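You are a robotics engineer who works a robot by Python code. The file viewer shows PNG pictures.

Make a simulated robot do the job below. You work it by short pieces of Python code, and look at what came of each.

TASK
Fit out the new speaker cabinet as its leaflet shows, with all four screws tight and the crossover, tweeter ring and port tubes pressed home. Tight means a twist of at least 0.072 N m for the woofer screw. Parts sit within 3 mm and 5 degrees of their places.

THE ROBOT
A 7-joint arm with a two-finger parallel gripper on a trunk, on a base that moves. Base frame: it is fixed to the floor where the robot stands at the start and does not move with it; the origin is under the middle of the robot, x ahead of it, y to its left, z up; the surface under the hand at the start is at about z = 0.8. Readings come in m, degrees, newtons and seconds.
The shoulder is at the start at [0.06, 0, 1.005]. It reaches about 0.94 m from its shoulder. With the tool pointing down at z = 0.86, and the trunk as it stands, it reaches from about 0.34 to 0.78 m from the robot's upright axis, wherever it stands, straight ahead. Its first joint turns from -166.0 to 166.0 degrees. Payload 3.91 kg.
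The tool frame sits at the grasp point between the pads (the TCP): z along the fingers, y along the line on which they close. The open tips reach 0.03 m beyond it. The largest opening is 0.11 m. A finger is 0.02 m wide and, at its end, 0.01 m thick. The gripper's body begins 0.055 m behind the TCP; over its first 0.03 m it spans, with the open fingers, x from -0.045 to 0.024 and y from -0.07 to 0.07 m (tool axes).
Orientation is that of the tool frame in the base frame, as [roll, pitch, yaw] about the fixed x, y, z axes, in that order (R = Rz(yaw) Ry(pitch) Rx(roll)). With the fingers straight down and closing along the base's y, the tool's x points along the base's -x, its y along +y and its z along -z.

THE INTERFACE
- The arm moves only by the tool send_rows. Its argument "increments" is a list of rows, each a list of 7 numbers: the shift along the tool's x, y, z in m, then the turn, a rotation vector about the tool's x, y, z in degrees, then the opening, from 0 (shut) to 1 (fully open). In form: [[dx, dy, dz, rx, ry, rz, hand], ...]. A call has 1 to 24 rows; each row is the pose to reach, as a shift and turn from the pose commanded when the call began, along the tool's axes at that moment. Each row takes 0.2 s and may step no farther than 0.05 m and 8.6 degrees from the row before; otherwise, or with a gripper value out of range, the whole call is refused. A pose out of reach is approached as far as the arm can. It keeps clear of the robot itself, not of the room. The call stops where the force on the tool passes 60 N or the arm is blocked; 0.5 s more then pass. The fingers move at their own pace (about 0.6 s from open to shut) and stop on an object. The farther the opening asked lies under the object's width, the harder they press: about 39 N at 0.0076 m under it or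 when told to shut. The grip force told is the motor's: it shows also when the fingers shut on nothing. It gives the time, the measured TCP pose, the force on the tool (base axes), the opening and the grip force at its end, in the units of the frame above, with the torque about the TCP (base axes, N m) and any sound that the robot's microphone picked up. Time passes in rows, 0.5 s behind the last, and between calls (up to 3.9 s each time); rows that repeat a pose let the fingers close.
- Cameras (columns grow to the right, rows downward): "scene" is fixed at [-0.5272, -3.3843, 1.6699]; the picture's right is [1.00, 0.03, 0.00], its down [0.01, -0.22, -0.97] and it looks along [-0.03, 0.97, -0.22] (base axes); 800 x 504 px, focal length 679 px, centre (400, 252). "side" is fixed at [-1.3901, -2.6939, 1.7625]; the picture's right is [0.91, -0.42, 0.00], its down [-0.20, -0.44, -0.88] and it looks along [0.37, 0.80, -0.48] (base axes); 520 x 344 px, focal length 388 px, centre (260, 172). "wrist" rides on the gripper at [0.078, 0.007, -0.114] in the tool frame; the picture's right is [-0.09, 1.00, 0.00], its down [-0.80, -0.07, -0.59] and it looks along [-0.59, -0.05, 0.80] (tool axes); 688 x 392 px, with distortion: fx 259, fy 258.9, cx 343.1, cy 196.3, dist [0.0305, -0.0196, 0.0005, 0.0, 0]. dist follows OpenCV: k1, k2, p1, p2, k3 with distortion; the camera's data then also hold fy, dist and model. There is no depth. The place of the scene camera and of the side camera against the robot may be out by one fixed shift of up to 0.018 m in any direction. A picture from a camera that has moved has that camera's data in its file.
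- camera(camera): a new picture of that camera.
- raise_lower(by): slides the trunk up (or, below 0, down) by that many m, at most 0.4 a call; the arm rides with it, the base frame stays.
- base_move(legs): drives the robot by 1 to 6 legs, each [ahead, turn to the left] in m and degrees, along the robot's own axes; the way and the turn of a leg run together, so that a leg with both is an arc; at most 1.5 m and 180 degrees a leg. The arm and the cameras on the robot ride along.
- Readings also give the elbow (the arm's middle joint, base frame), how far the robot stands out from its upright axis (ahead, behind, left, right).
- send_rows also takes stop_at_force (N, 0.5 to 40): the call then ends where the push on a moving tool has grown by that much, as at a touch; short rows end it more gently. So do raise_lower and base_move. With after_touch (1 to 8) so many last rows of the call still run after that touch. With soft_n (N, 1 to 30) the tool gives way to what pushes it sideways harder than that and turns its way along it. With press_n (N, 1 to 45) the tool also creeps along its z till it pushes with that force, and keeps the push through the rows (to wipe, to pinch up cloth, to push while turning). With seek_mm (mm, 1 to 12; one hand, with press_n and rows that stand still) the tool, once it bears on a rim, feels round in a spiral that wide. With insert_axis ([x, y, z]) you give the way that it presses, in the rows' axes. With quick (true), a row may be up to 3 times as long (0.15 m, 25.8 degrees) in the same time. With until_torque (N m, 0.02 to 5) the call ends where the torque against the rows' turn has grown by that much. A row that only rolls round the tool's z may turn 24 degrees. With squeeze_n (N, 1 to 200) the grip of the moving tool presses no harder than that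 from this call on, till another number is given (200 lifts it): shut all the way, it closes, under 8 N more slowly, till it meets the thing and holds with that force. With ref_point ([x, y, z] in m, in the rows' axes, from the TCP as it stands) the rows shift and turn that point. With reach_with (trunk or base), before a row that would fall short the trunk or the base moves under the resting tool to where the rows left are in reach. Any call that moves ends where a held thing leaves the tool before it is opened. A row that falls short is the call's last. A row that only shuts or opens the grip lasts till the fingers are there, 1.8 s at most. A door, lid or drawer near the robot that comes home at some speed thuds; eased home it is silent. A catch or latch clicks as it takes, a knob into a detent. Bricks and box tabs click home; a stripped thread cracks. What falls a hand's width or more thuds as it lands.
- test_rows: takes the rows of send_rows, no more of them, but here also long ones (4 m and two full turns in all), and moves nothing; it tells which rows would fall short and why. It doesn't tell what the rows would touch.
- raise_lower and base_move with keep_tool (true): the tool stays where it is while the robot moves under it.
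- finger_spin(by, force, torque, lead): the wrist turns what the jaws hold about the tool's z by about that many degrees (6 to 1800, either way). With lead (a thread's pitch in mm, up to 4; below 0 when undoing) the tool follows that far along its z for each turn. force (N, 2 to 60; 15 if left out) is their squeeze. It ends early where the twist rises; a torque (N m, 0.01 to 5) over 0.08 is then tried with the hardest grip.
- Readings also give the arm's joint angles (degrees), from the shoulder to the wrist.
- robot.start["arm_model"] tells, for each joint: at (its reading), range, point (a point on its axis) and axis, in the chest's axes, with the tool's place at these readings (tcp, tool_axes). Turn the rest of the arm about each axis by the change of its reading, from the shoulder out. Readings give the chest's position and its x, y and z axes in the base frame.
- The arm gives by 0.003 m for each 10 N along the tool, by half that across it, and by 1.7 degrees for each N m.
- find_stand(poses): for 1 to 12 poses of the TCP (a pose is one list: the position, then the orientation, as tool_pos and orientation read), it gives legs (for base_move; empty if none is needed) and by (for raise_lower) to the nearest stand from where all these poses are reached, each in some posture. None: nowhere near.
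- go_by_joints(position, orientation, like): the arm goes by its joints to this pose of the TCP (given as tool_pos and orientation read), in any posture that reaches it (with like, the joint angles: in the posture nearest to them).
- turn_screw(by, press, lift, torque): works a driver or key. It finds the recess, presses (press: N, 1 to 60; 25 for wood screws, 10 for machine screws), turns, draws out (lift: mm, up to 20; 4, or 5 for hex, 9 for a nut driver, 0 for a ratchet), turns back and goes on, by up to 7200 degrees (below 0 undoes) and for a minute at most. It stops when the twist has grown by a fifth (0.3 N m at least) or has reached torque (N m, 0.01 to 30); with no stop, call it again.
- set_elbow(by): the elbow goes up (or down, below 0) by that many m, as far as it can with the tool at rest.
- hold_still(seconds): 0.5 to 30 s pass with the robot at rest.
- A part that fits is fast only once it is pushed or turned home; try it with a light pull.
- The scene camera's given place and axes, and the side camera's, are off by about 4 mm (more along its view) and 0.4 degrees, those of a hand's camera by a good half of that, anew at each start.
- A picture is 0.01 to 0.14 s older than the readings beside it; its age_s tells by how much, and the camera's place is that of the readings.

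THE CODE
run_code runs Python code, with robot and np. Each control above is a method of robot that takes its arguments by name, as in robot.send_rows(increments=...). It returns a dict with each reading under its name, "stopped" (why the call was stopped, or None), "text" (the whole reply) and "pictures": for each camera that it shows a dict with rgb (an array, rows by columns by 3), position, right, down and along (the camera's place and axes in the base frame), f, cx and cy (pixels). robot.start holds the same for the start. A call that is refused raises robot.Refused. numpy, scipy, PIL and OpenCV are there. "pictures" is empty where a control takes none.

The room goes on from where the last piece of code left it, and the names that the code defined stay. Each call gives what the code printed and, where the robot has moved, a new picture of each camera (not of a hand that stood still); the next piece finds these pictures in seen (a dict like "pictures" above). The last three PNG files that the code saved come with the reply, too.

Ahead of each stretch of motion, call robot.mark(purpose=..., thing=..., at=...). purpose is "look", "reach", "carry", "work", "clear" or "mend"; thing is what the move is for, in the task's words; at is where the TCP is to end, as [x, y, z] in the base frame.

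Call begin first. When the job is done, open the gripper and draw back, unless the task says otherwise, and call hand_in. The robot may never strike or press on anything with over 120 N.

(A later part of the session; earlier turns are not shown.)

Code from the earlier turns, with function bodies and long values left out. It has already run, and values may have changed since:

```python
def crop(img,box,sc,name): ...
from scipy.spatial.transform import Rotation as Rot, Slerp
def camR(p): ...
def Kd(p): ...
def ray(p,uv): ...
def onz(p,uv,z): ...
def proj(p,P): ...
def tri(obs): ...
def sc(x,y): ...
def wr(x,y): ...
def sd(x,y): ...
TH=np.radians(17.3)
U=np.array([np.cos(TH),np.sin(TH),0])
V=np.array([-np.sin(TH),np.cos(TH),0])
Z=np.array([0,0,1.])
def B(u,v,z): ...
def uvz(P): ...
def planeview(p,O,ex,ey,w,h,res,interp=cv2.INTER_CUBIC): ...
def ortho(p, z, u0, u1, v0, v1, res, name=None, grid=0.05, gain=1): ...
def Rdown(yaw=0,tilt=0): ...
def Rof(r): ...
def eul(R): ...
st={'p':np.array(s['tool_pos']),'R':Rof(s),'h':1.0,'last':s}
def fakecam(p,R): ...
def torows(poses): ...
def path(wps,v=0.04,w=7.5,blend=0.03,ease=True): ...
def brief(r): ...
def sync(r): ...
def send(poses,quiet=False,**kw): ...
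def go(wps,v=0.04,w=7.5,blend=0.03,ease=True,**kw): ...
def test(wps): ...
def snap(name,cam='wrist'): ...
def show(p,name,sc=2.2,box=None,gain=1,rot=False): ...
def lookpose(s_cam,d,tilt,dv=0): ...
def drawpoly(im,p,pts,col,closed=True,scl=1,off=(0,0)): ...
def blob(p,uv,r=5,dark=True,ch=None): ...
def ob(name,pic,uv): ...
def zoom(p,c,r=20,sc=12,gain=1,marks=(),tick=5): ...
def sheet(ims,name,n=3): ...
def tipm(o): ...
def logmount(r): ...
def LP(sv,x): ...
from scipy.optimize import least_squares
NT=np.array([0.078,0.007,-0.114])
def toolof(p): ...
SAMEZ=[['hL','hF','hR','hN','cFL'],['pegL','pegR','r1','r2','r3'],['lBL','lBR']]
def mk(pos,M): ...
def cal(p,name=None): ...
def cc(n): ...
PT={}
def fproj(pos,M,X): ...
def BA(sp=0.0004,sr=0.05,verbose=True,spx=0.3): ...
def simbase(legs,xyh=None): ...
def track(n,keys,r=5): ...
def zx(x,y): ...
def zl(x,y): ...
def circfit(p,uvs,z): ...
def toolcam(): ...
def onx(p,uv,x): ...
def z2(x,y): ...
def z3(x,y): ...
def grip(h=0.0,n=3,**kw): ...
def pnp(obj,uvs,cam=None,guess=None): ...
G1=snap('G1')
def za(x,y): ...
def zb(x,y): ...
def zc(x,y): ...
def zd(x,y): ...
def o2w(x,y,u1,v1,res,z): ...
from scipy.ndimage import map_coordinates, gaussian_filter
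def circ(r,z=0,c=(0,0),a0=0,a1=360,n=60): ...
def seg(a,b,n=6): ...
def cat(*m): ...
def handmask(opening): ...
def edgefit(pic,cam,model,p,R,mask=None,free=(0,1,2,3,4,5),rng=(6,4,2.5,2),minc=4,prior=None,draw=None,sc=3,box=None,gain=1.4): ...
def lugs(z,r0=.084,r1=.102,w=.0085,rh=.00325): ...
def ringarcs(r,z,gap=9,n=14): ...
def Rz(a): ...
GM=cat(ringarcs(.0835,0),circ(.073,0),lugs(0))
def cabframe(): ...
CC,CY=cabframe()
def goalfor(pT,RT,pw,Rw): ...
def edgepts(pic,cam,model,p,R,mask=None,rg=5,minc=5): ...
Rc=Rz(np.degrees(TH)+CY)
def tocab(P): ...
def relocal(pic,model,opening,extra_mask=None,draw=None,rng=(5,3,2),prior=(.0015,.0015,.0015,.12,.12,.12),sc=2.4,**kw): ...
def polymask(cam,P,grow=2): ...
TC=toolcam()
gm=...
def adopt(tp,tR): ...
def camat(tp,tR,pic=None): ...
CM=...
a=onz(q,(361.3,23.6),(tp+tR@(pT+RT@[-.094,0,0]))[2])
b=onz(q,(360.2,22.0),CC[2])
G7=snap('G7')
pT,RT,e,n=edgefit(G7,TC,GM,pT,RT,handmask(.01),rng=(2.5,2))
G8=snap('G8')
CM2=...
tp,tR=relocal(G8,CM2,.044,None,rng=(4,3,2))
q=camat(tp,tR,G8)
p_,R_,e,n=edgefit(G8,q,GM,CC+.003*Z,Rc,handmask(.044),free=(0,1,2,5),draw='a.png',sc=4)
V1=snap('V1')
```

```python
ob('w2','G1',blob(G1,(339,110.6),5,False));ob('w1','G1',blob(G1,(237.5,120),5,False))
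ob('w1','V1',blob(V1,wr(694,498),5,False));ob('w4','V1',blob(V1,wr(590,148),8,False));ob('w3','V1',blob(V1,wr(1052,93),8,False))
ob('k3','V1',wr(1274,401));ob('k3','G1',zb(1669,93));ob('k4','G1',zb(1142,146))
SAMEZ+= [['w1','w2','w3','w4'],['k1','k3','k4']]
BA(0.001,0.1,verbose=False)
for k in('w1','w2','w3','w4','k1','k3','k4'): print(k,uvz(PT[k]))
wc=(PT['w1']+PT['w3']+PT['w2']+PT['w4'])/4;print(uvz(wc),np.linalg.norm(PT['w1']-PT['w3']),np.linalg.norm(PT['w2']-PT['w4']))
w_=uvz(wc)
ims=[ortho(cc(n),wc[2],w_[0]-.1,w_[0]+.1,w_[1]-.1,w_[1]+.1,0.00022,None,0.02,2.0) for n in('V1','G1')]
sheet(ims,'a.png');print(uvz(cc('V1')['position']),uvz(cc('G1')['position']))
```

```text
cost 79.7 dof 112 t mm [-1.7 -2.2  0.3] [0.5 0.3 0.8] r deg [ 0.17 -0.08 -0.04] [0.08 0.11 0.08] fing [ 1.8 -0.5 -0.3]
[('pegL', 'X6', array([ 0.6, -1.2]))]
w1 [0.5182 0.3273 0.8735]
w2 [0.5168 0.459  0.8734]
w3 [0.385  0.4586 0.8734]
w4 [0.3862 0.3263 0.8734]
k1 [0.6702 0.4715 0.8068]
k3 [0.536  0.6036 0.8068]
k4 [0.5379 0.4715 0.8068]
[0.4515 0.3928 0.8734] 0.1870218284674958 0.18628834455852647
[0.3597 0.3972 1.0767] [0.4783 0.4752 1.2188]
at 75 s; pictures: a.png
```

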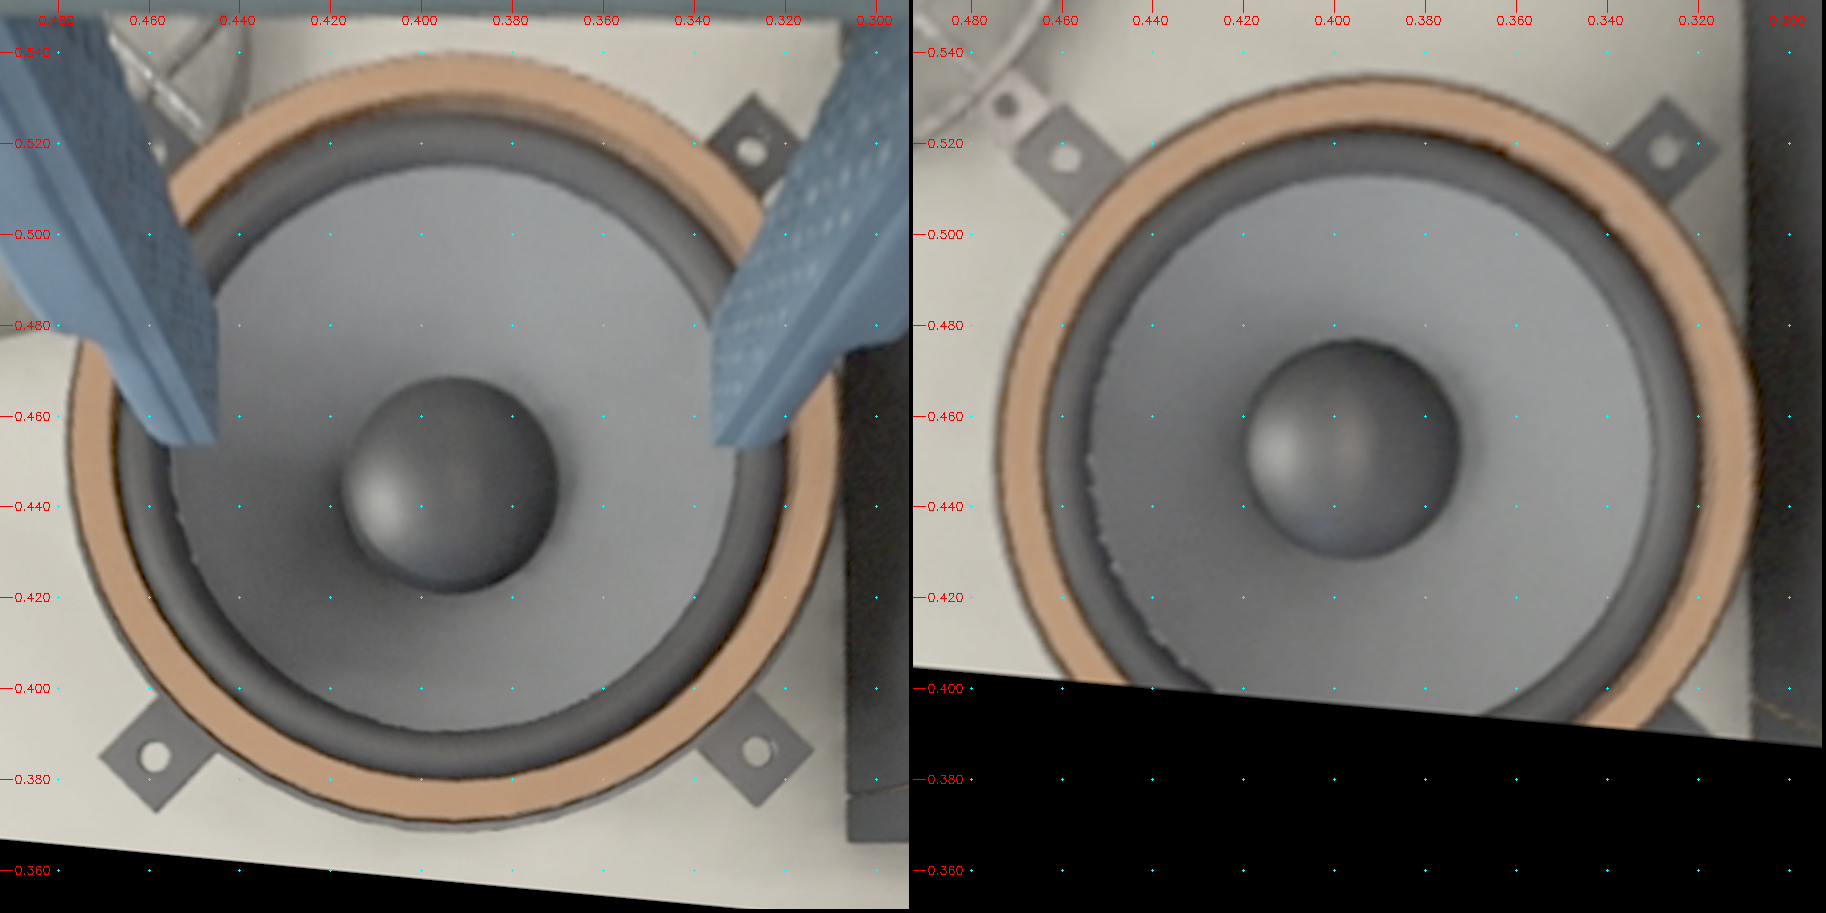

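```python
WM=cat(lugs(0,r0=.085),circ(.0812,.0085),circ(.0722,.0085))
q=cc('V1');d=PT['w1']+PT['w2']-PT['w3']-PT['w4'];wy=np.degrees(np.arctan2(d@V,d@U));print(wy)
pw,Rww,e,n=edgefit(V1,q,WM,wc,Rz(np.degrees(TH)+wy+45),handmask(.075),free=(0,1,2,5),rng=(3,2,2));print(uvz(pw),eul(Rww)[2]-np.degrees(TH)-45,e,n,uvz(q['tp']-st['p']))
R=Rdown(wy);pg=pw+0.0772*R[:,1]+0.03*Z
robot.mark(purpose='reach',thing='woofer',at=list(pg))
go([(pg+0.04*Z,R,0.24),(pg+0.016*Z,R,0.2)],v=0.022,blend=0.015)
V2=snap('V2');q=cal(V2)
pT,RT,e,n=edgefit(V2,TC,WM,q['tR'].T@(pw-q['tp']),q['tR'].T@Rww,handmask(.022),draw='a.png',sc=4,prior=np.array([.003,.003,.003,.15,.15,.5]));print(pT,eul(RT),e,n)
```

```text
0.3276847147837754
[0.4516 0.3935 0.8735] 0.5579865835305213 0.621999922980909 144 [ 0.0007 -0.0007  0.0028]
t 76.9 uvz [0.4525 0.4708 0.9221] ori [-180.0, -0.2, -162.6] F(uvz) [0.  0.1 0.1] T(uvz) [ 0.03 -0.01  0.  ] open 0.0221 ff 0.1 q [-63.7, 16.7, 44.1, 126.9, -17.0, 42.5, 29.4] | stop: None
   > joints allow a turn about the tool's z of: [160.0, -250.0]
   > stops so far: 1
[ 0.0026 -0.0759  0.0476] [-179.5058    0.2215  134.7473] 0.6070817339695014 136
at 77 s; pictures: scene, wrist, side, a.png
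```

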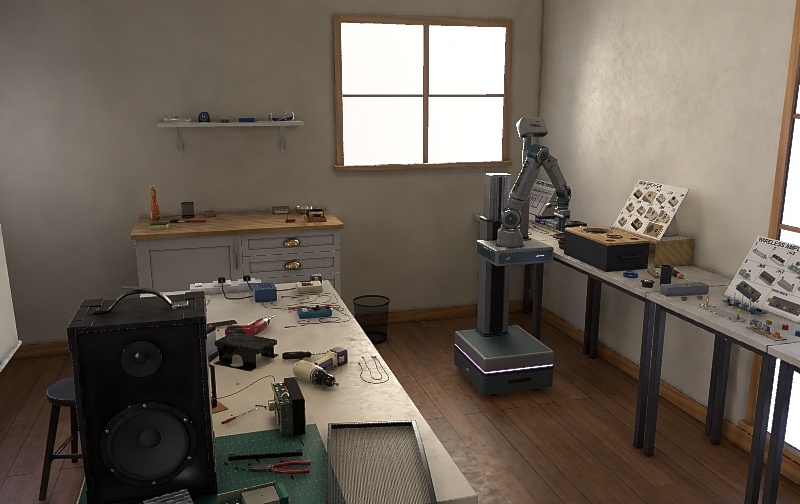

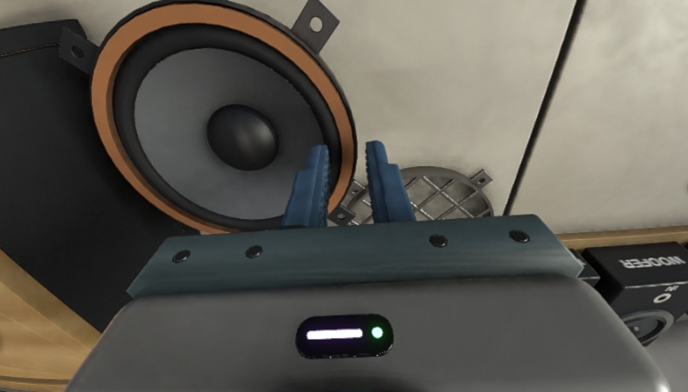

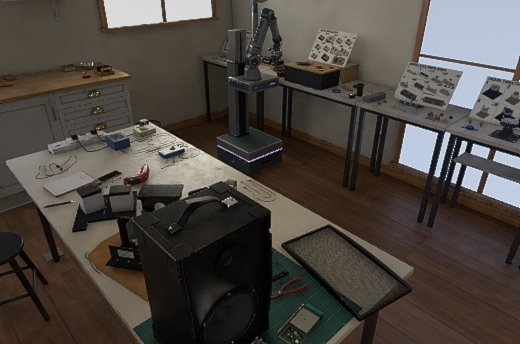

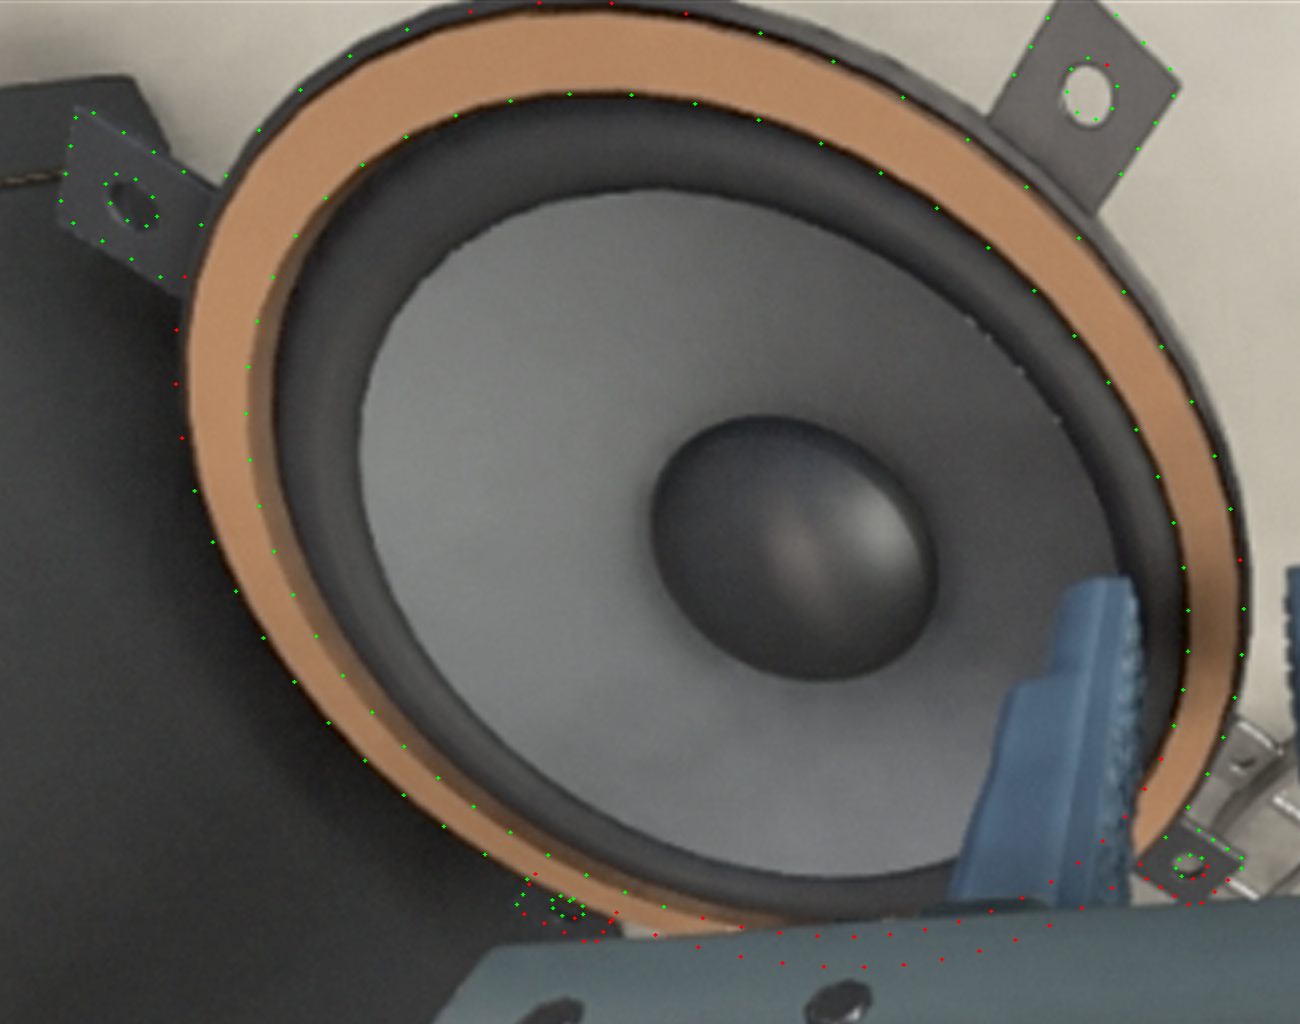

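```python
def measure(pic,cam,X,T,p,R,mask,rg,minc=4,chan=None):
    img=pic.setdefault('_g',None)
    if img is None: img=pic['_g']=gaussian_filter((255*(pic['rgb']/255.)**.7),(0.6,0.6,0))
    if chan is not None: img=(img@np.array(chan,float))[...,None]
    M=camR(cam);o=cam['position']
    W=p+X@R.T;uv=fproj(o,M,W);t=fproj(o,M,W+1e-4*T@R.T)-uv;t/=np.linalg.norm(t,axis=1)[:,None];n=np.c_[-t[:,1],t[:,0]]
    ss=np.arange(-rg-.5,rg+.51,.25);S=uv[:,None]+ss[None,:,None]*n[:,None]
    ok=(S[...,0].min(1)>1)&(S[...,0].max(1)<686)&(S[...,1].min(1)>1)&(S[...,1].max(1)<390)
    if mask is not None: ok&=map_coordinates(mask,[S[...,1],S[...,0]],order=0).max(1)==0
    pr=np.stack([sum(map_coordinates(img[...,c],[S[...,1]+k*t[:,1:2],S[...,0]+k*t[:,0:1]],order=3,mode='nearest') for k in(-.7,0,.7))/3 for c in range(img.shape[2])],-1)
    g=np.linalg.norm(pr[:,2:]-pr[:,:-2],axis=2)*2;s2=ss[1:-1]
    i=(g*np.exp(-.5*(s2/rg/1.2)**2)).argmax(1);ar=np.arange(len(i));ok&=(i>0)&(i<len(s2)-1);i=np.clip(i,1,len(s2)-2)
    a,b,c=g[ar,i-1],g[ar,i],g[ar,i+1];ok&=(b>minc)
    d=s2[i]+.25*np.clip(.5*(a-c)/np.minimum(a-2*b+c,-1e-9),-1,1);return uv+d[:,None]*n,n,ok
def shapefit(views,mfun,par,psig,rng=(4,3,2,2),tsig=.002,rsig=.2):
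    """views: (pic,cam,p,R,mask)"""
    par=np.array(par,float);par0=par.copy();D=np.zeros((len(views),6));k=len(par)
    def pose(v,d): return v[2]+d[:3],v[3]@Rot.from_rotvec(d[3:]).as_matrix()
    for rg in rng:
        X,T=mfun(*par);Ms=[measure(v[0],v[1],X,T,*pose(v,d),v[4],rg) for v,d in zip(views,D)]
        def f(x):
            X,_=mfun(*x[:k]);r=[(x[:k]-par0)/psig*.3]
            for v,d,(E,n,ok) in zip(views,x[k:].reshape(-1,6),Ms):
                p,R=pose(v,d);r+=[((fproj(v[1]['position'],camR(v[1]),p+X[ok]@R.T)-E[ok])*n[ok]).sum(1),d[:3]/tsig*.3,np.degrees(d[3:])/rsig*.3]
            return np.concatenate(r)
        so=least_squares(f,np.r_[par,D.ravel()],loss='soft_l1',f_scale=.3,x_scale=1e-3);par=so.x[:k];D=so.x[k:].reshape(-1,6)
    print('par',(par*1e3).round(2),'rms',np.median(np.abs(so.fun)).round(2));print(np.c_[D[:,:3]*1e3,np.degrees(D[:,3:])].round(2))
    return par,[pose(v,d) for v,d in zip(views,D)]
def wmodel(ro,ri,h,w,r1,rh,rj,hj,rc,hc): return cat(lugs(0,.085,r1,w,rh),circ(ro,h),circ(ri,h),circ(rj,hj),circ(rc,hc,n=24))
views=[(V1,cc('V1'),pw,Rww,handmask(.075)),(G1,cc('G1'),pw,Rww,handmask(.066)),(V2,cal(V2),pw+B(-.001,.001,0),Rww,handmask(.022))]
wp,poses=shapefit(views,wmodel,[.080,.0722,.0085,.0085,.103,.003,.0615,.002,.0257,-.016],np.array([.002]*10))
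WM=wmodel(*wp);q=cal(V2)
pT,RT,e,n=edgefit(V2,TC,WM,q['tR'].T@(poses[2][0]-q['tp']),q['tR'].T@poses[2][1],handmask(.022),draw='a.png',sc=4,rng=(2,2));print(pT,eul(RT),e,n)
```

```text
par [ 81.19  73.21   7.26   9.04 103.04   3.02  61.54   1.58  25.96 -17.21] rms 0.17
[[ 0.67 -0.23 -0.65 -0.23 -0.1  -0.07]
 [-0.02 -1.34 -1.87  0.05  0.05  0.02]
 [ 2.24 -0.07 -1.71 -0.16  0.25 -0.09]]
[ 0.0017 -0.0769  0.0493] [179.4873  -0.0691 134.6924] 0.21594918084411802 217
at 77 s; pictures: a.png
```

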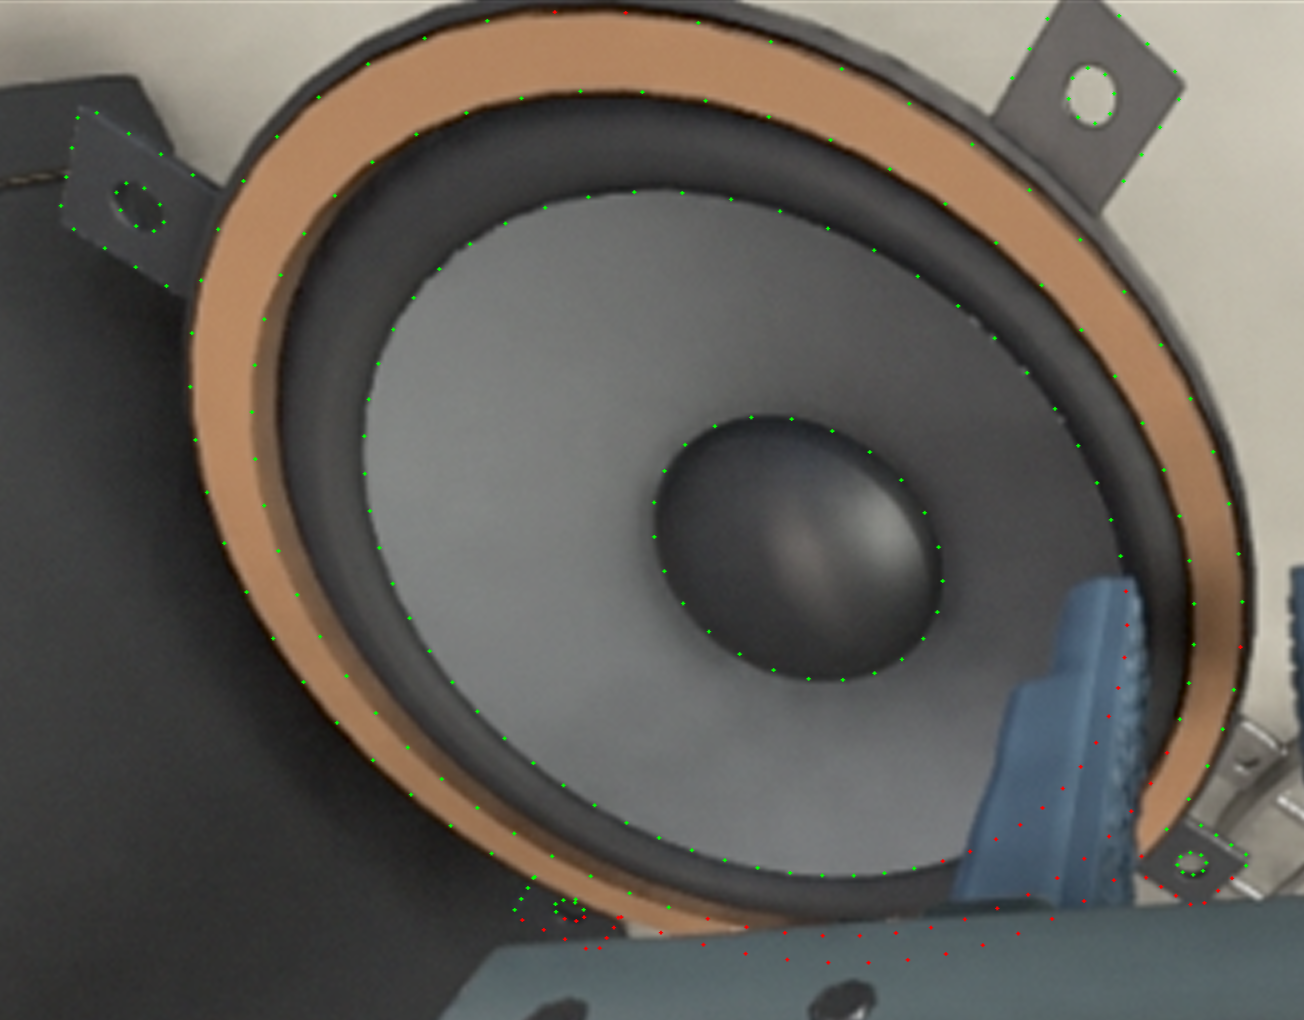

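```python
def rel(x=0,y=0,z=0): return st['p']+st['R']@np.array([x,y,z])
def guarded(target,R=None,h=None,v=0.003,f=2.0,**kw):
    p0=st['p'].copy();Rk=st['R'] if R is None else R
    r=go([(target,R,h)],v=v,ease=False,stop_at_force=f,**kw)
    if r['stopped']:
        d=(target-p0)/np.linalg.norm(target-p0);st['p']=p0+d*((np.array(r['tool_pos'])-p0)@d);st['R']=Rk
    return r
r=guarded(rel(0.0012,0.001,0.0218),v=0.0025,f=2)
V3=snap('V3')
pT,RT,e,n=edgefit(V3,TC,WM,pT-[0.0012,0.001,0.018],RT,handmask(.022),draw='a.png',sc=4,rng=(8,5,3,2));print(pT,eul(RT),e,n)
```

```text
t 79.0 uvz [0.4532 0.4723 0.9079] ori [-180.0, -0.4, -162.5] F(uvz) [1.1 1.1 1.2] T(uvz) [ 0.03 -0.01  0.  ] open 0.0221 ff 0.1 q [-65.2, 18.3, 42.9, 127.7, -19.0, 40.5, 31.5] | stop: stopped in row 8: the force on the tool changed by as much as was asked; the commanded pose now lies on the row's line, as far along as the tool got
   > joints allow a turn about the tool's z of: [160.0, -250.0]
   > stops so far: 1
   > stopped in row 8: the force on the tool changed by as much as was asked; the commanded pose now lies on the row's line, as far along as the tool got
[ 0.0007 -0.0785  0.0362] [179.4849  -0.1197 134.6943] 0.2169639838872633 184
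at 79 s; pictures: scene, wrist, side, a.png
```

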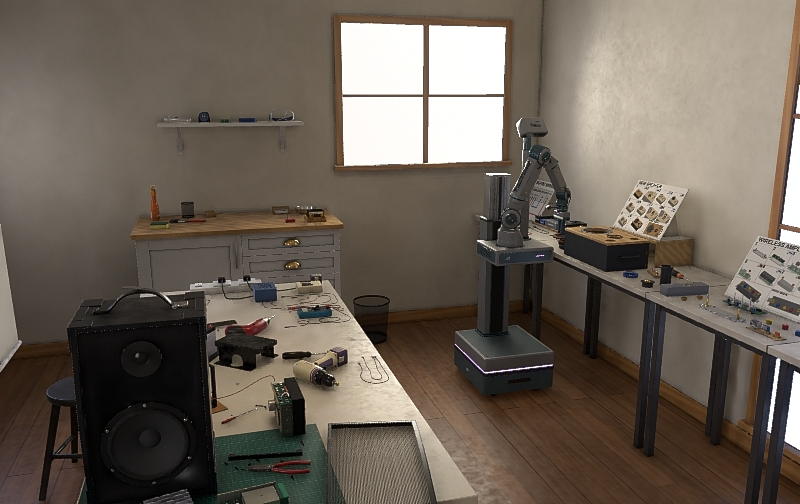

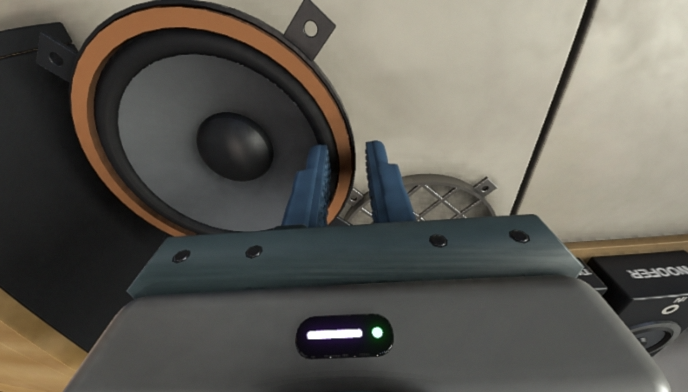

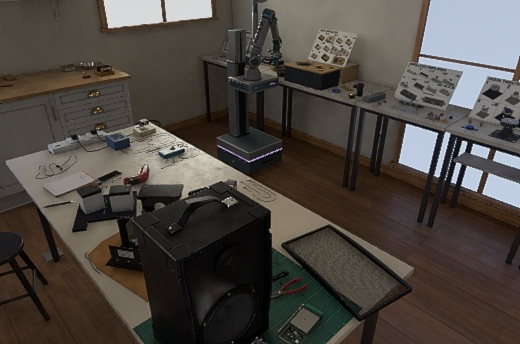

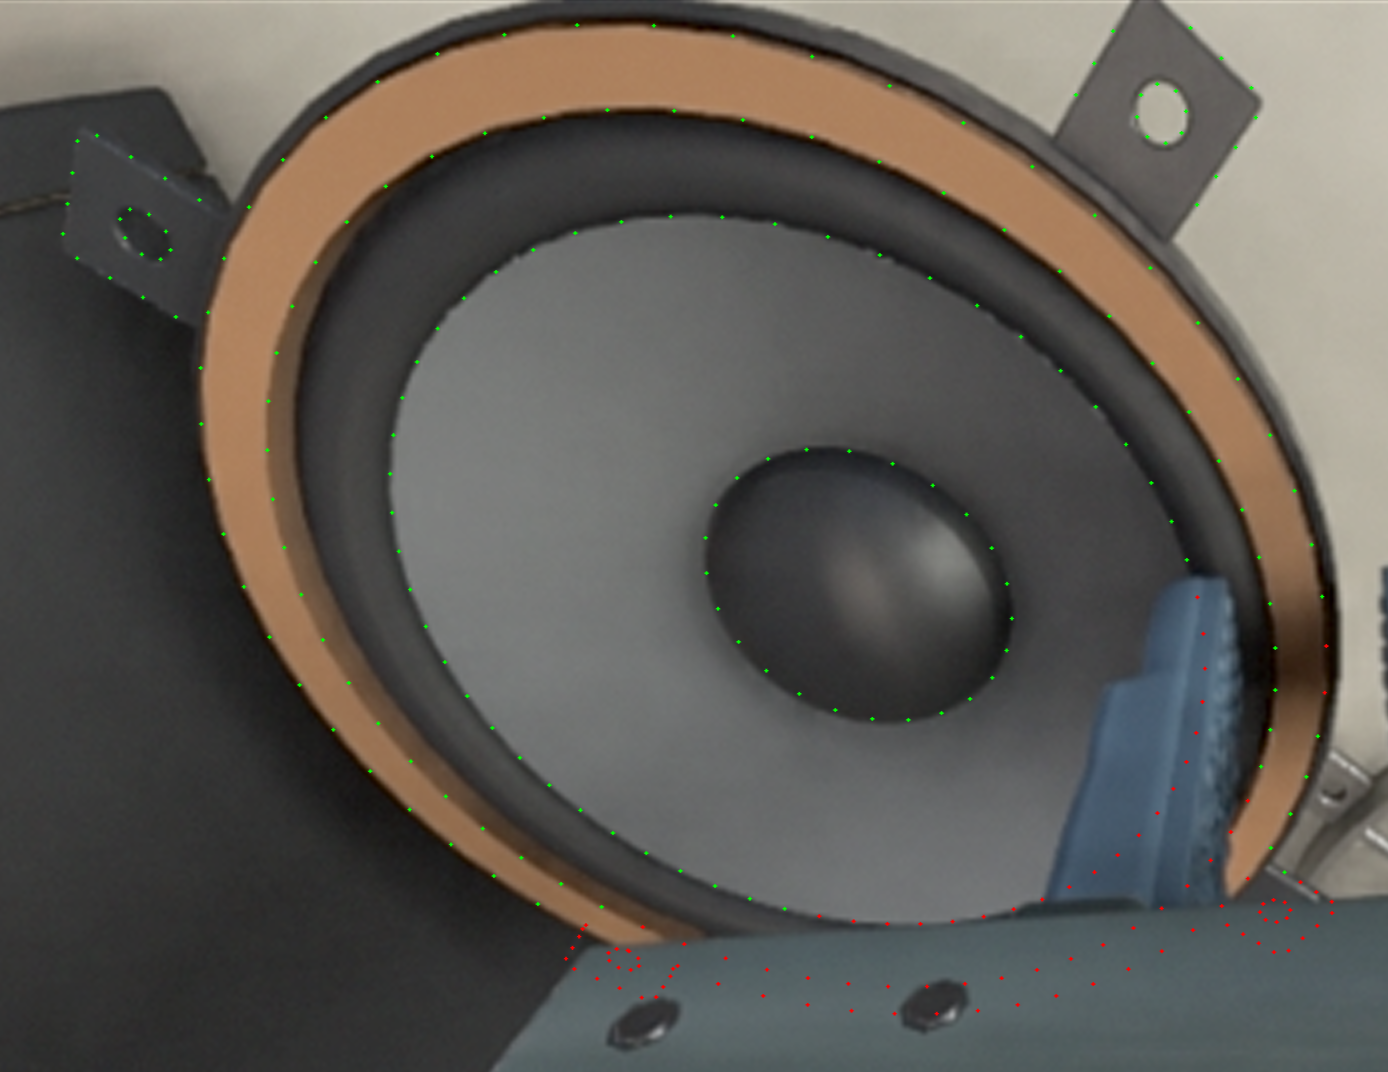

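```python
q=cal(V3);pwW=q['tp']+q['tR']@pT;RwW=q['tR']@RT;print(uvz(pwW),eul(RwW)[2]-np.degrees(TH),uvz(st['p']),uvz(q['tp']))
# woofer relative to the commanded pose
pwC=st['p']+st['R']@pT;wyaw=eul(st['R']@RT)[2]-np.degrees(TH);print(uvz(pwC),wyaw)
R=Rdown(wyaw);pl=pwC-0.0940*R[:,0];pg=pl+(0.03-0.0065)*Z
robot.mark(purpose='reach',thing='woofer',at=list(pg))
go([(st['p']+0.016*Z,None,0.2),(pg+0.034*Z,R,0.32),(pg+0.018*Z,R,0.32)],v=0.02,blend=0.012)
V4=snap('V4');q=cal(V4)
pT,RT,e,n=edgefit(V4,TC,WM,q['tR'].T@(pwW-q['tp']),q['tR'].T@RwW,handmask(.035),draw='a.png',sc=3,rng=(8,5,3,2),prior=np.array([.003,.003,.003,.3,.3,.5]));print(pT,eul(RT),e,n,pT+RT@[.094,0,0])
```

```text
[0.4518 0.3932 0.8724] 45.488544239391786 [0.4505 0.4712 0.908 ] [0.4525 0.4717 0.9086]
[0.4503 0.3926 0.8718] 45.63336032192049
t 81.7 uvz [0.5183 0.4622 0.9121] ori [180.0, -0.2, -117.3] F(uvz) [ 0.4 -0.8  0.7] T(uvz) [-0.06  0.01 -0.03] open 0.0405 ff 0.2 q [-59.9, 28.8, 49.4, 116.1, -29.5, 48.4, -8.9] | stop: None
   > joints allow a turn about the tool's z of: [210.0, -190.0]
   > stops so far: 1
[ 0.095  -0.0004  0.0395] [ 179.6077    0.3809 -179.8926] 0.3430435830527466 101 [ 0.001  -0.0006  0.0389]
at 82 s; pictures: scene, wrist, side, a.png
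```

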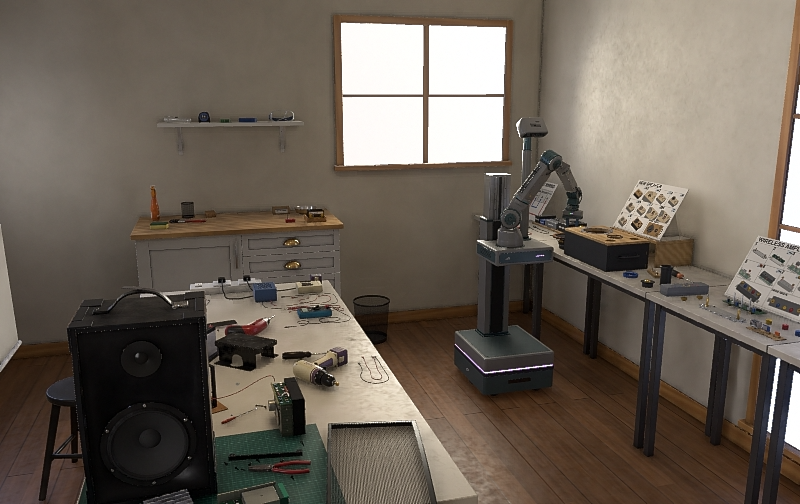

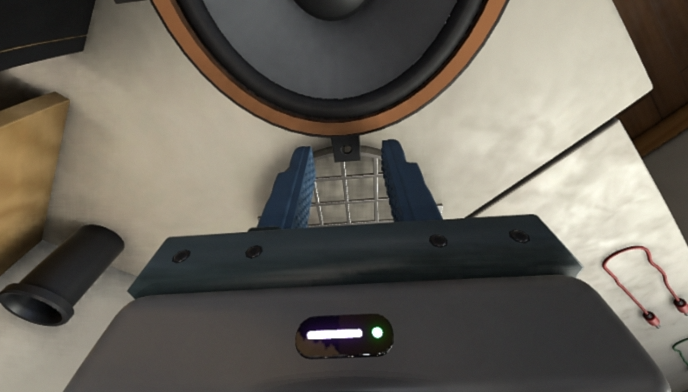

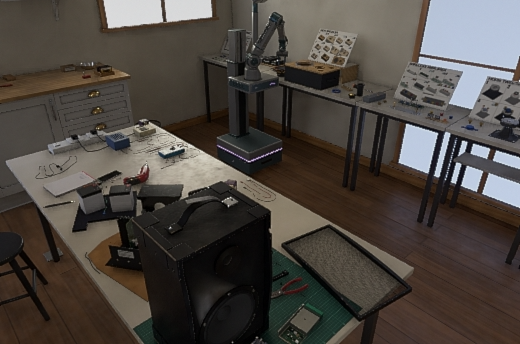

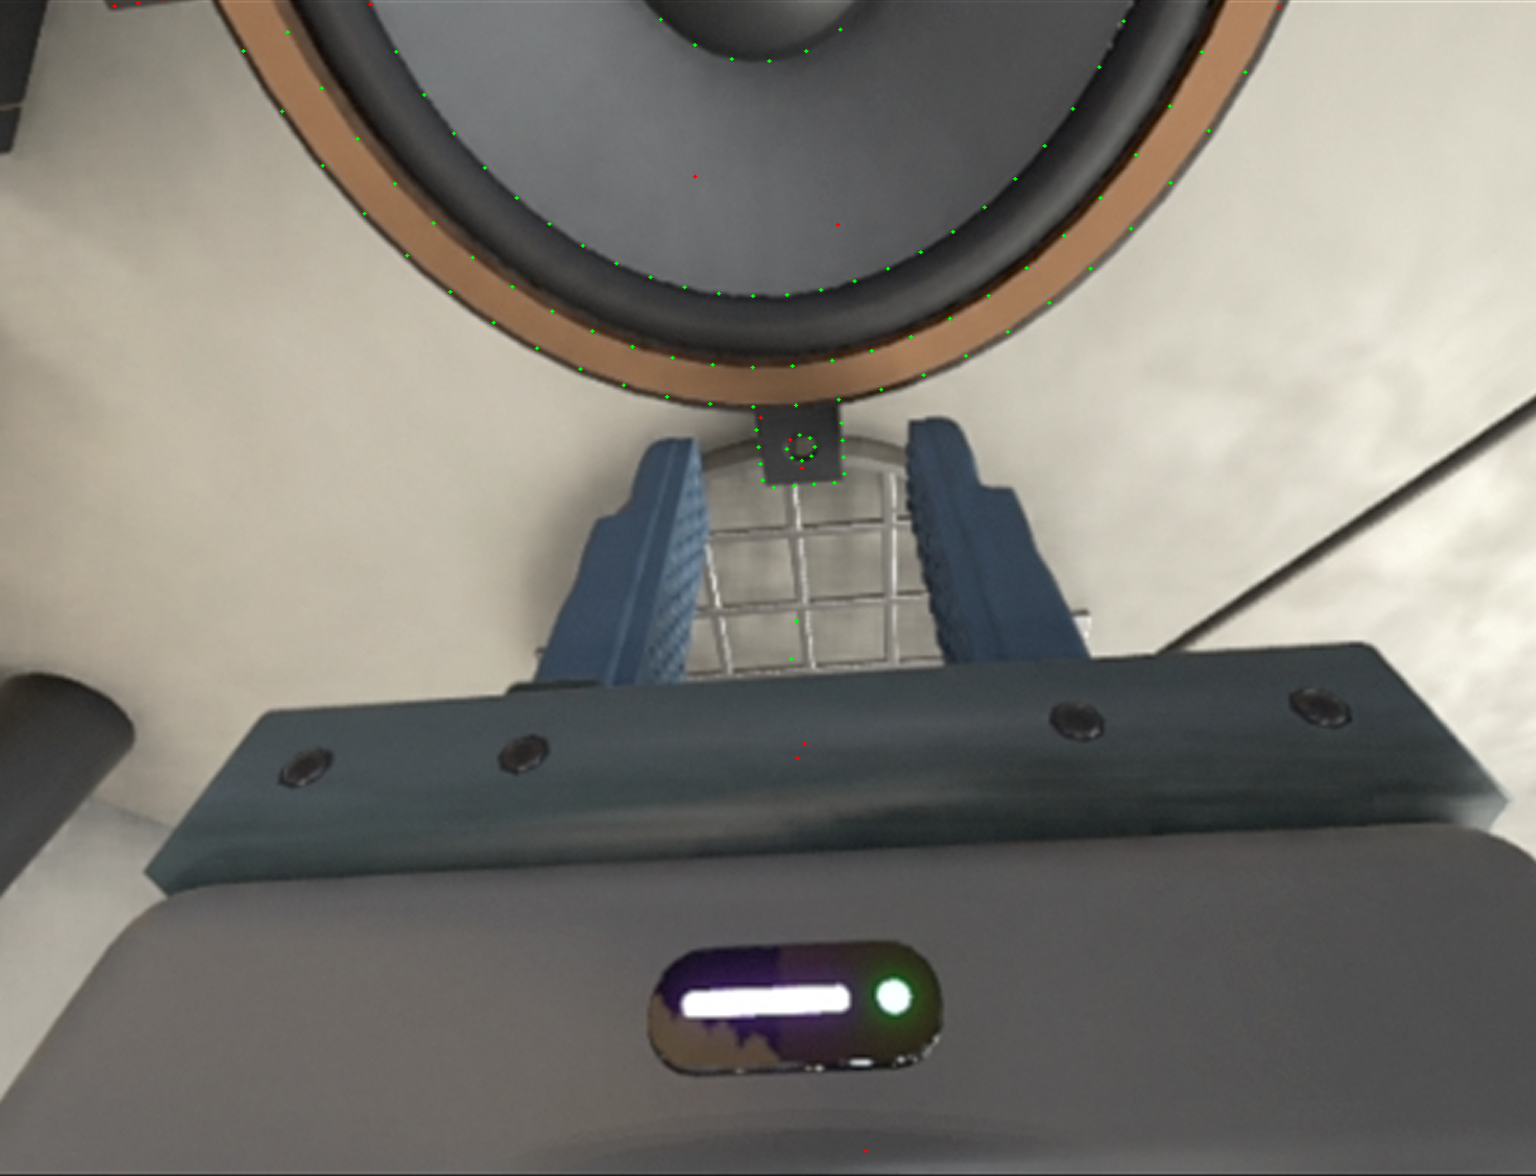

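```python
r=guarded(rel(0.0008,-0.0005,0.0155),h=0.28,v=0.004,f=2.5)
V5=snap('V5')
WMf=(WM[0][WM[0][:,0]>0.0],WM[1][WM[0][:,0]>0.0])
pT,RT,e,n=edgefit(V5,TC,WMf,pT-[0.0008,-0.0005,0.0155],RT,handmask(r['opening']),draw='a.png',sc=3,rng=(6,4,3,2),prior=np.array([.003,.003,.003,.1,.1,.5]));print(pT,eul(RT),e,n,pT+RT@[.094,0,0])
```

```text
t 83.0 uvz [0.5177 0.4593 0.8967] ori [179.8, 0.0, -117.3] F(uvz) [-0.1  0.3 -0.2] T(uvz) [-0.01 -0.02  0.  ] open 0.0349 ff 0.1 q [-60.7, 30.3, 48.1, 116.9, -31.0, 46.3, -8.0] | stop: None
   > joints allow a turn about the tool's z of: [210.0, -190.0]
   > stops so far: 1
[0.0935 0.0009 0.024 ] [179.6934   0.1364 179.9042] 0.2883107541722471 99 [-0.0005  0.0011  0.0238]
at 83 s; pictures: scene, wrist, side, a.png
```

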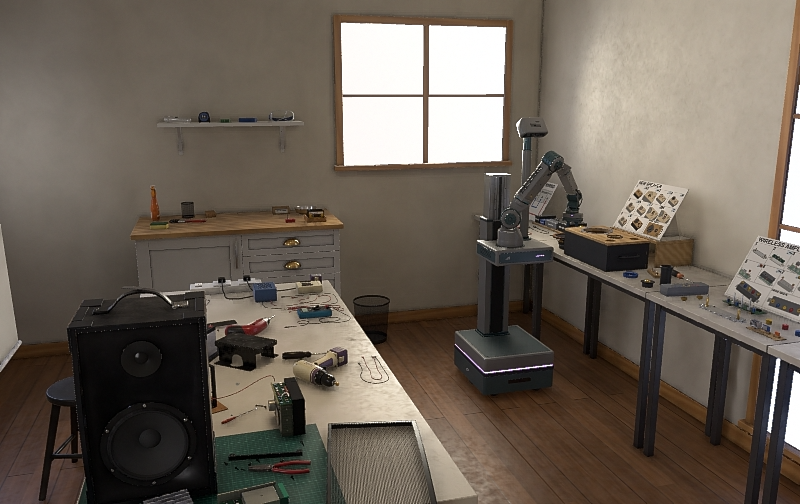

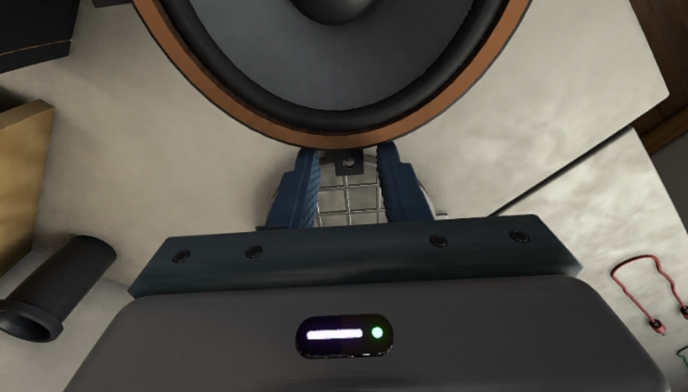

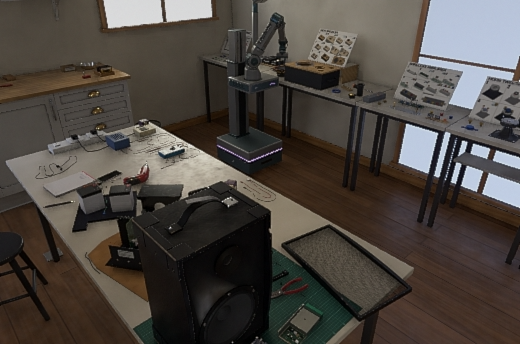

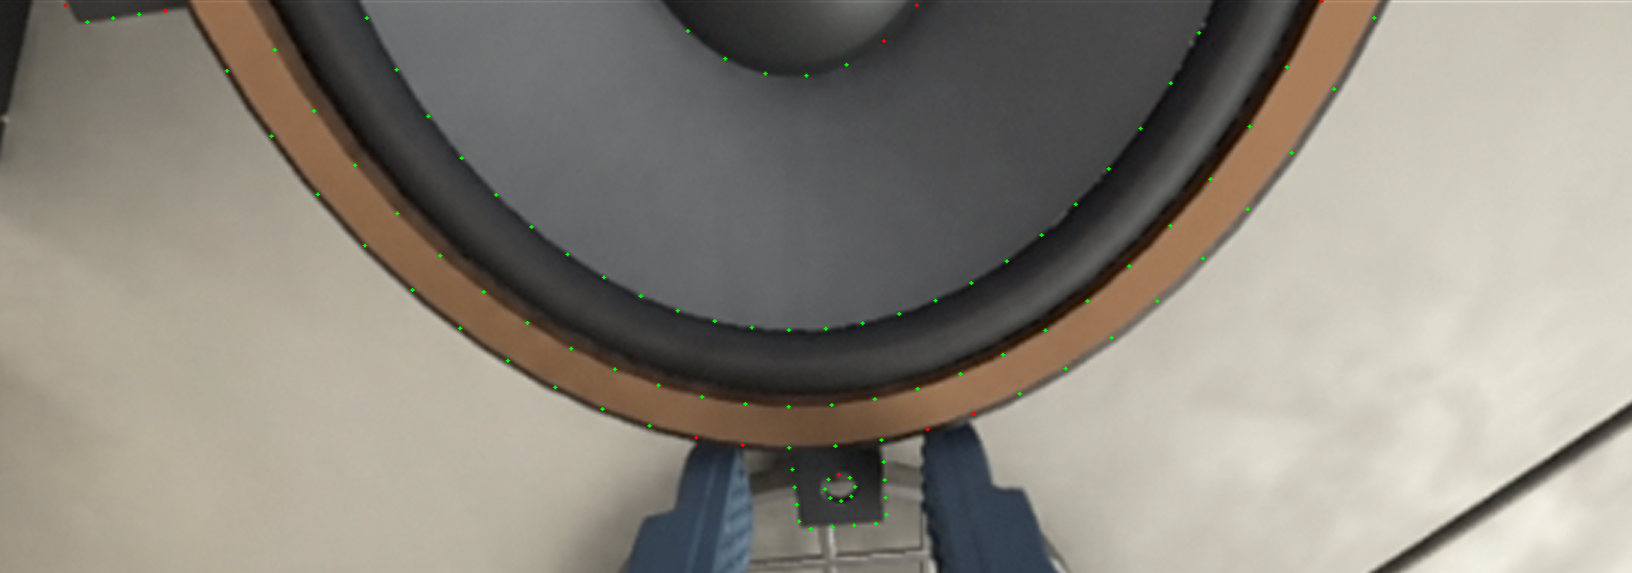

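```python
r=send([(rel(0,.0006,0),st['R'],0.2),(rel(0,.0006,0),st['R'],0.0),(rel(0,.0006,0),st['R'],0.0),(rel(0,.0006,0),st['R'],0.0)])
robot.mark(purpose='carry',thing='woofer',at=list(B(0.584,0.149,0.981)))
pz=st['p'].copy()
r=go([(pz+0.012*Z,None,None)],v=0.003)
V6=snap('V6')
pT,RT,e,n=edgefit(V6,TC,WMf,pT,RT,handmask(r['opening']),draw='a.png',sc=3,rng=(12,8,6,4,3,2));print(pT,eul(RT),e,n,pT+RT@[.094,0,0])
```

```text
t 84.0 uvz [0.5181 0.4593 0.897 ] ori [179.8, 0.0, -117.5] F(uvz) [ 0.3 -0.6  2.5] T(uvz) [-0.04 -0.03 -0.11] open 0.0178 ff 39.2 q [-60.7, 30.3, 48.0, 116.8, -31.0, 46.4, -7.9] | stop: None
   > mean force: [-0.18, 0.27, 2.07]
   > joints allow a turn about the tool's z of: [210.0, -190.0]
   > stops so far: 1
t 85.3 uvz [0.5166 0.46   0.9082] ori [179.6, 0.3, -117.3] F(uvz) [-1.5 -1.  -5.7] T(uvz) [ 0.03 -0.14  0.03] open 0.0178 ff 38.6 q [-59.3, 28.9, 49.4, 116.8, -29.4, 47.3, -9.4] | stop: None
   > joints allow a turn about the tool's z of: [210.0, -190.0]
   > stops so far: 1
[0.0936 0.0001 0.0319] [179.7188   4.6062 179.8652] 0.35128697538715303 90 [-0.0001  0.0004  0.0244]
at 85 s; pictures: scene, wrist, side, a.png
```

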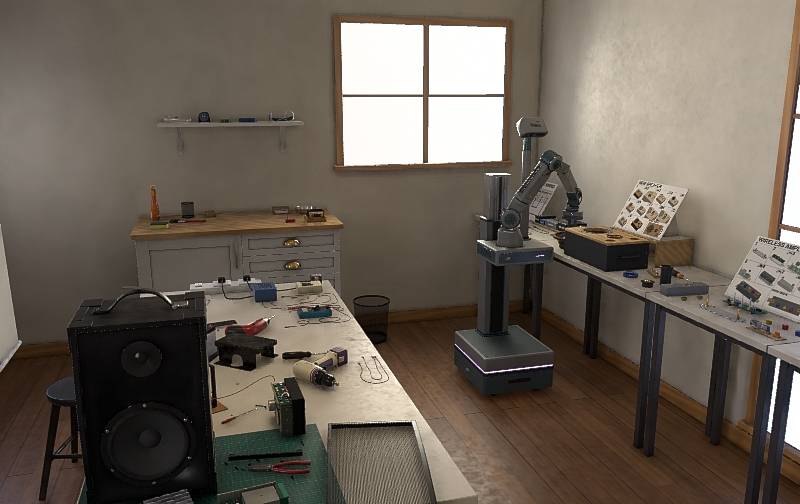

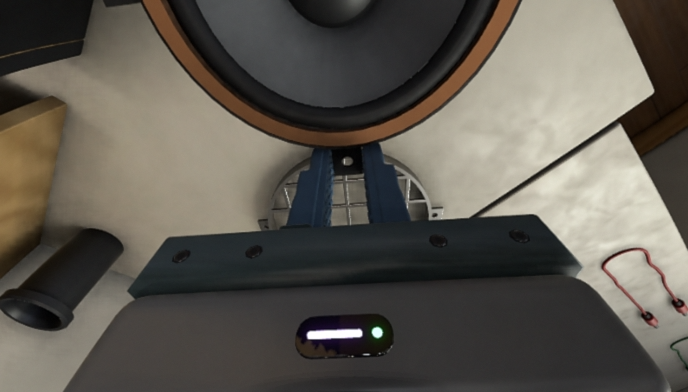

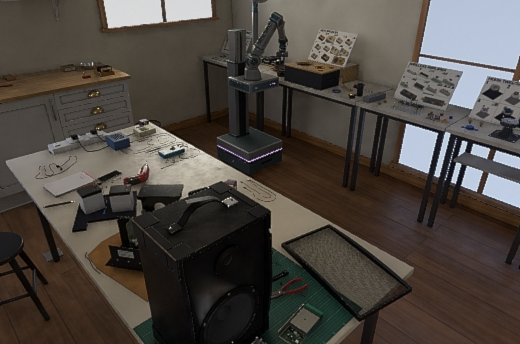

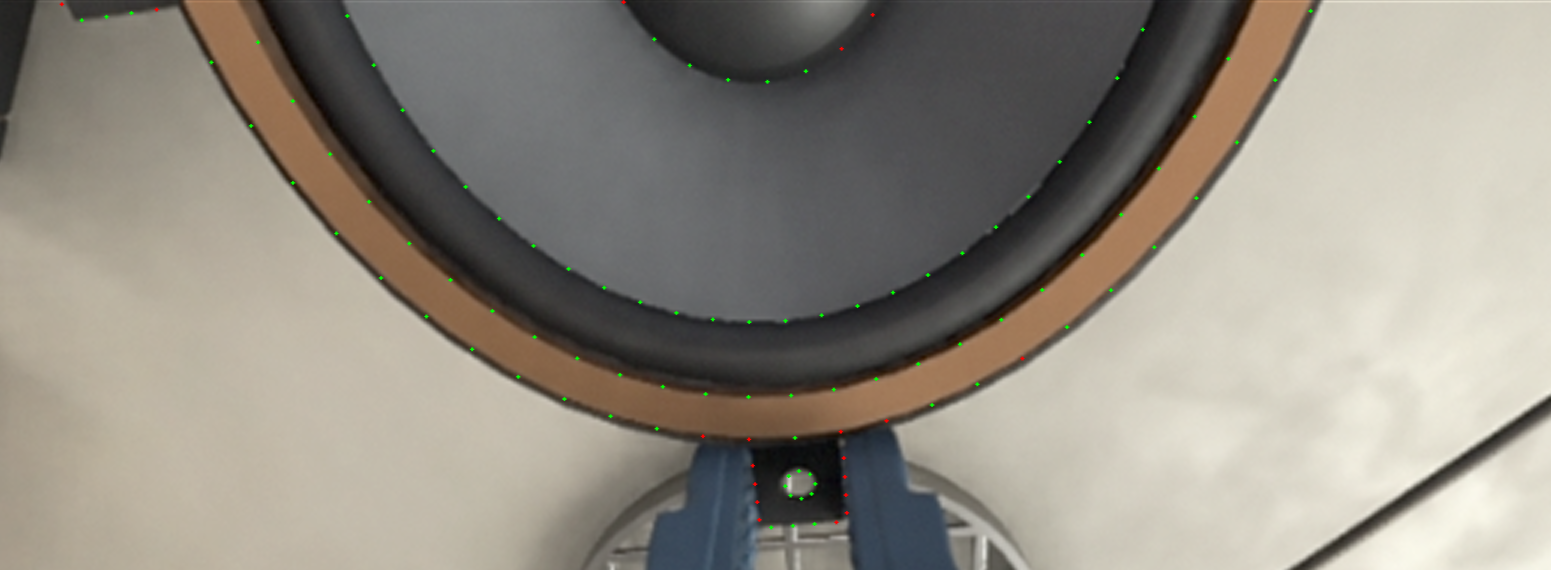

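```python
q=cal(V6);pW=st['p']+st['R']@pT;RW=st['R']@RT
def tiltof(RW): return np.degrees(np.arcsin(RW[2,0]))
print('theta',tiltof(RW),uvz(pW),uvz(q['tp']-st['p']))
A_=np.array([0.094,0,-0.0015]);P1=np.array([-0.042,0,-0.0719]);P2=np.array([-0.103,0,-0.003])
def Rwoof(yaw,th): return Rz(np.degrees(TH)+yaw)@Rot.from_euler('y',-th,degrees=True).as_matrix()
def toolforA(Aw,yaw,th):
    Rw_=Rwoof(yaw,th);return goalfor(pT,RT,Aw-Rw_@A_,Rw_)
A0=pW+RW@A_;yaw0=np.degrees(np.arctan2(RW[:,0]@V,RW[:,0]@U));th0=tiltof(RW);print(uvz(A0),yaw0)
def hA(th): 
    M=Rwoof(0,th);return max((M@(A_-P1))[2],(M@(A_-P2))[2])
zb=A0[2]-hA(th0);print('bench',zb)
ths=np.arange(8,66,3.)
tip=[(*toolforA(np.r_[A0[:2],zb+hA(t)+0.001+0.002*t/65],yaw0,t),0) for t in ths]
test(tip)
Hh=CC+Rc@[-0.101,0,0.003]
def lid(th,H=None):
    H=Hh if H is None else H;Rw_=Rwoof(CY,th);return goalfor(pT,RT,H-Rw_@P2,Rw_)
p65,R65=lid(65)
test([tip[5],tip[10],tip[-1],(tip[-1][0]+0.19*Z,tip[-1][1]),(p65+0.035*Z,R65),lid(65),lid(50),lid(35),lid(20),lid(0)])
for p_,R_,_ in tip[::4]+[tip[-1],(p65,R65,0)]: print(uvz(p_),'wrist',uvz(p_-0.205*R_[:,2]),'cam',uvz(p_+R_@NT))
```

```text
theta 4.606230129246352 [0.4498 0.3925 0.8779] [ 0.001  -0.0008 -0.0023]
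[0.5152 0.4597 0.8839] 45.7681983784482
bench 0.802822425635456
every row is in reach
every row is in reach
[0.5144 0.4581 0.9185] wrist [0.5066 0.4488 1.1232] cam [0.4506 0.4021 1.0278]
[0.5107 0.4543 0.942 ] wrist [0.4734 0.4146 1.1397] cam [0.4324 0.3834 1.0313]
[0.5072 0.4507 0.9595] wrist [0.4421 0.3824 1.1415] cam [0.4175 0.3681 1.0248]
[0.504  0.4475 0.9702] wrist [0.414  0.3536 1.1286] cam [0.4068 0.3571 1.0088]
[0.5014 0.4448 0.9857] wrist [0.3904 0.3293 1.1136] cam [0.4006 0.3507 0.9959]
[0.4998 0.4432 0.9976] wrist [0.3762 0.3148 1.0989] cam [0.3991 0.3491 0.9861]
[0.4488 0.1475 1.146 ] wrist [0.2706 0.1447 1.2473] cam [0.3111 0.1527 1.1345]
at 85 s; pictures: scene, wrist, side
```

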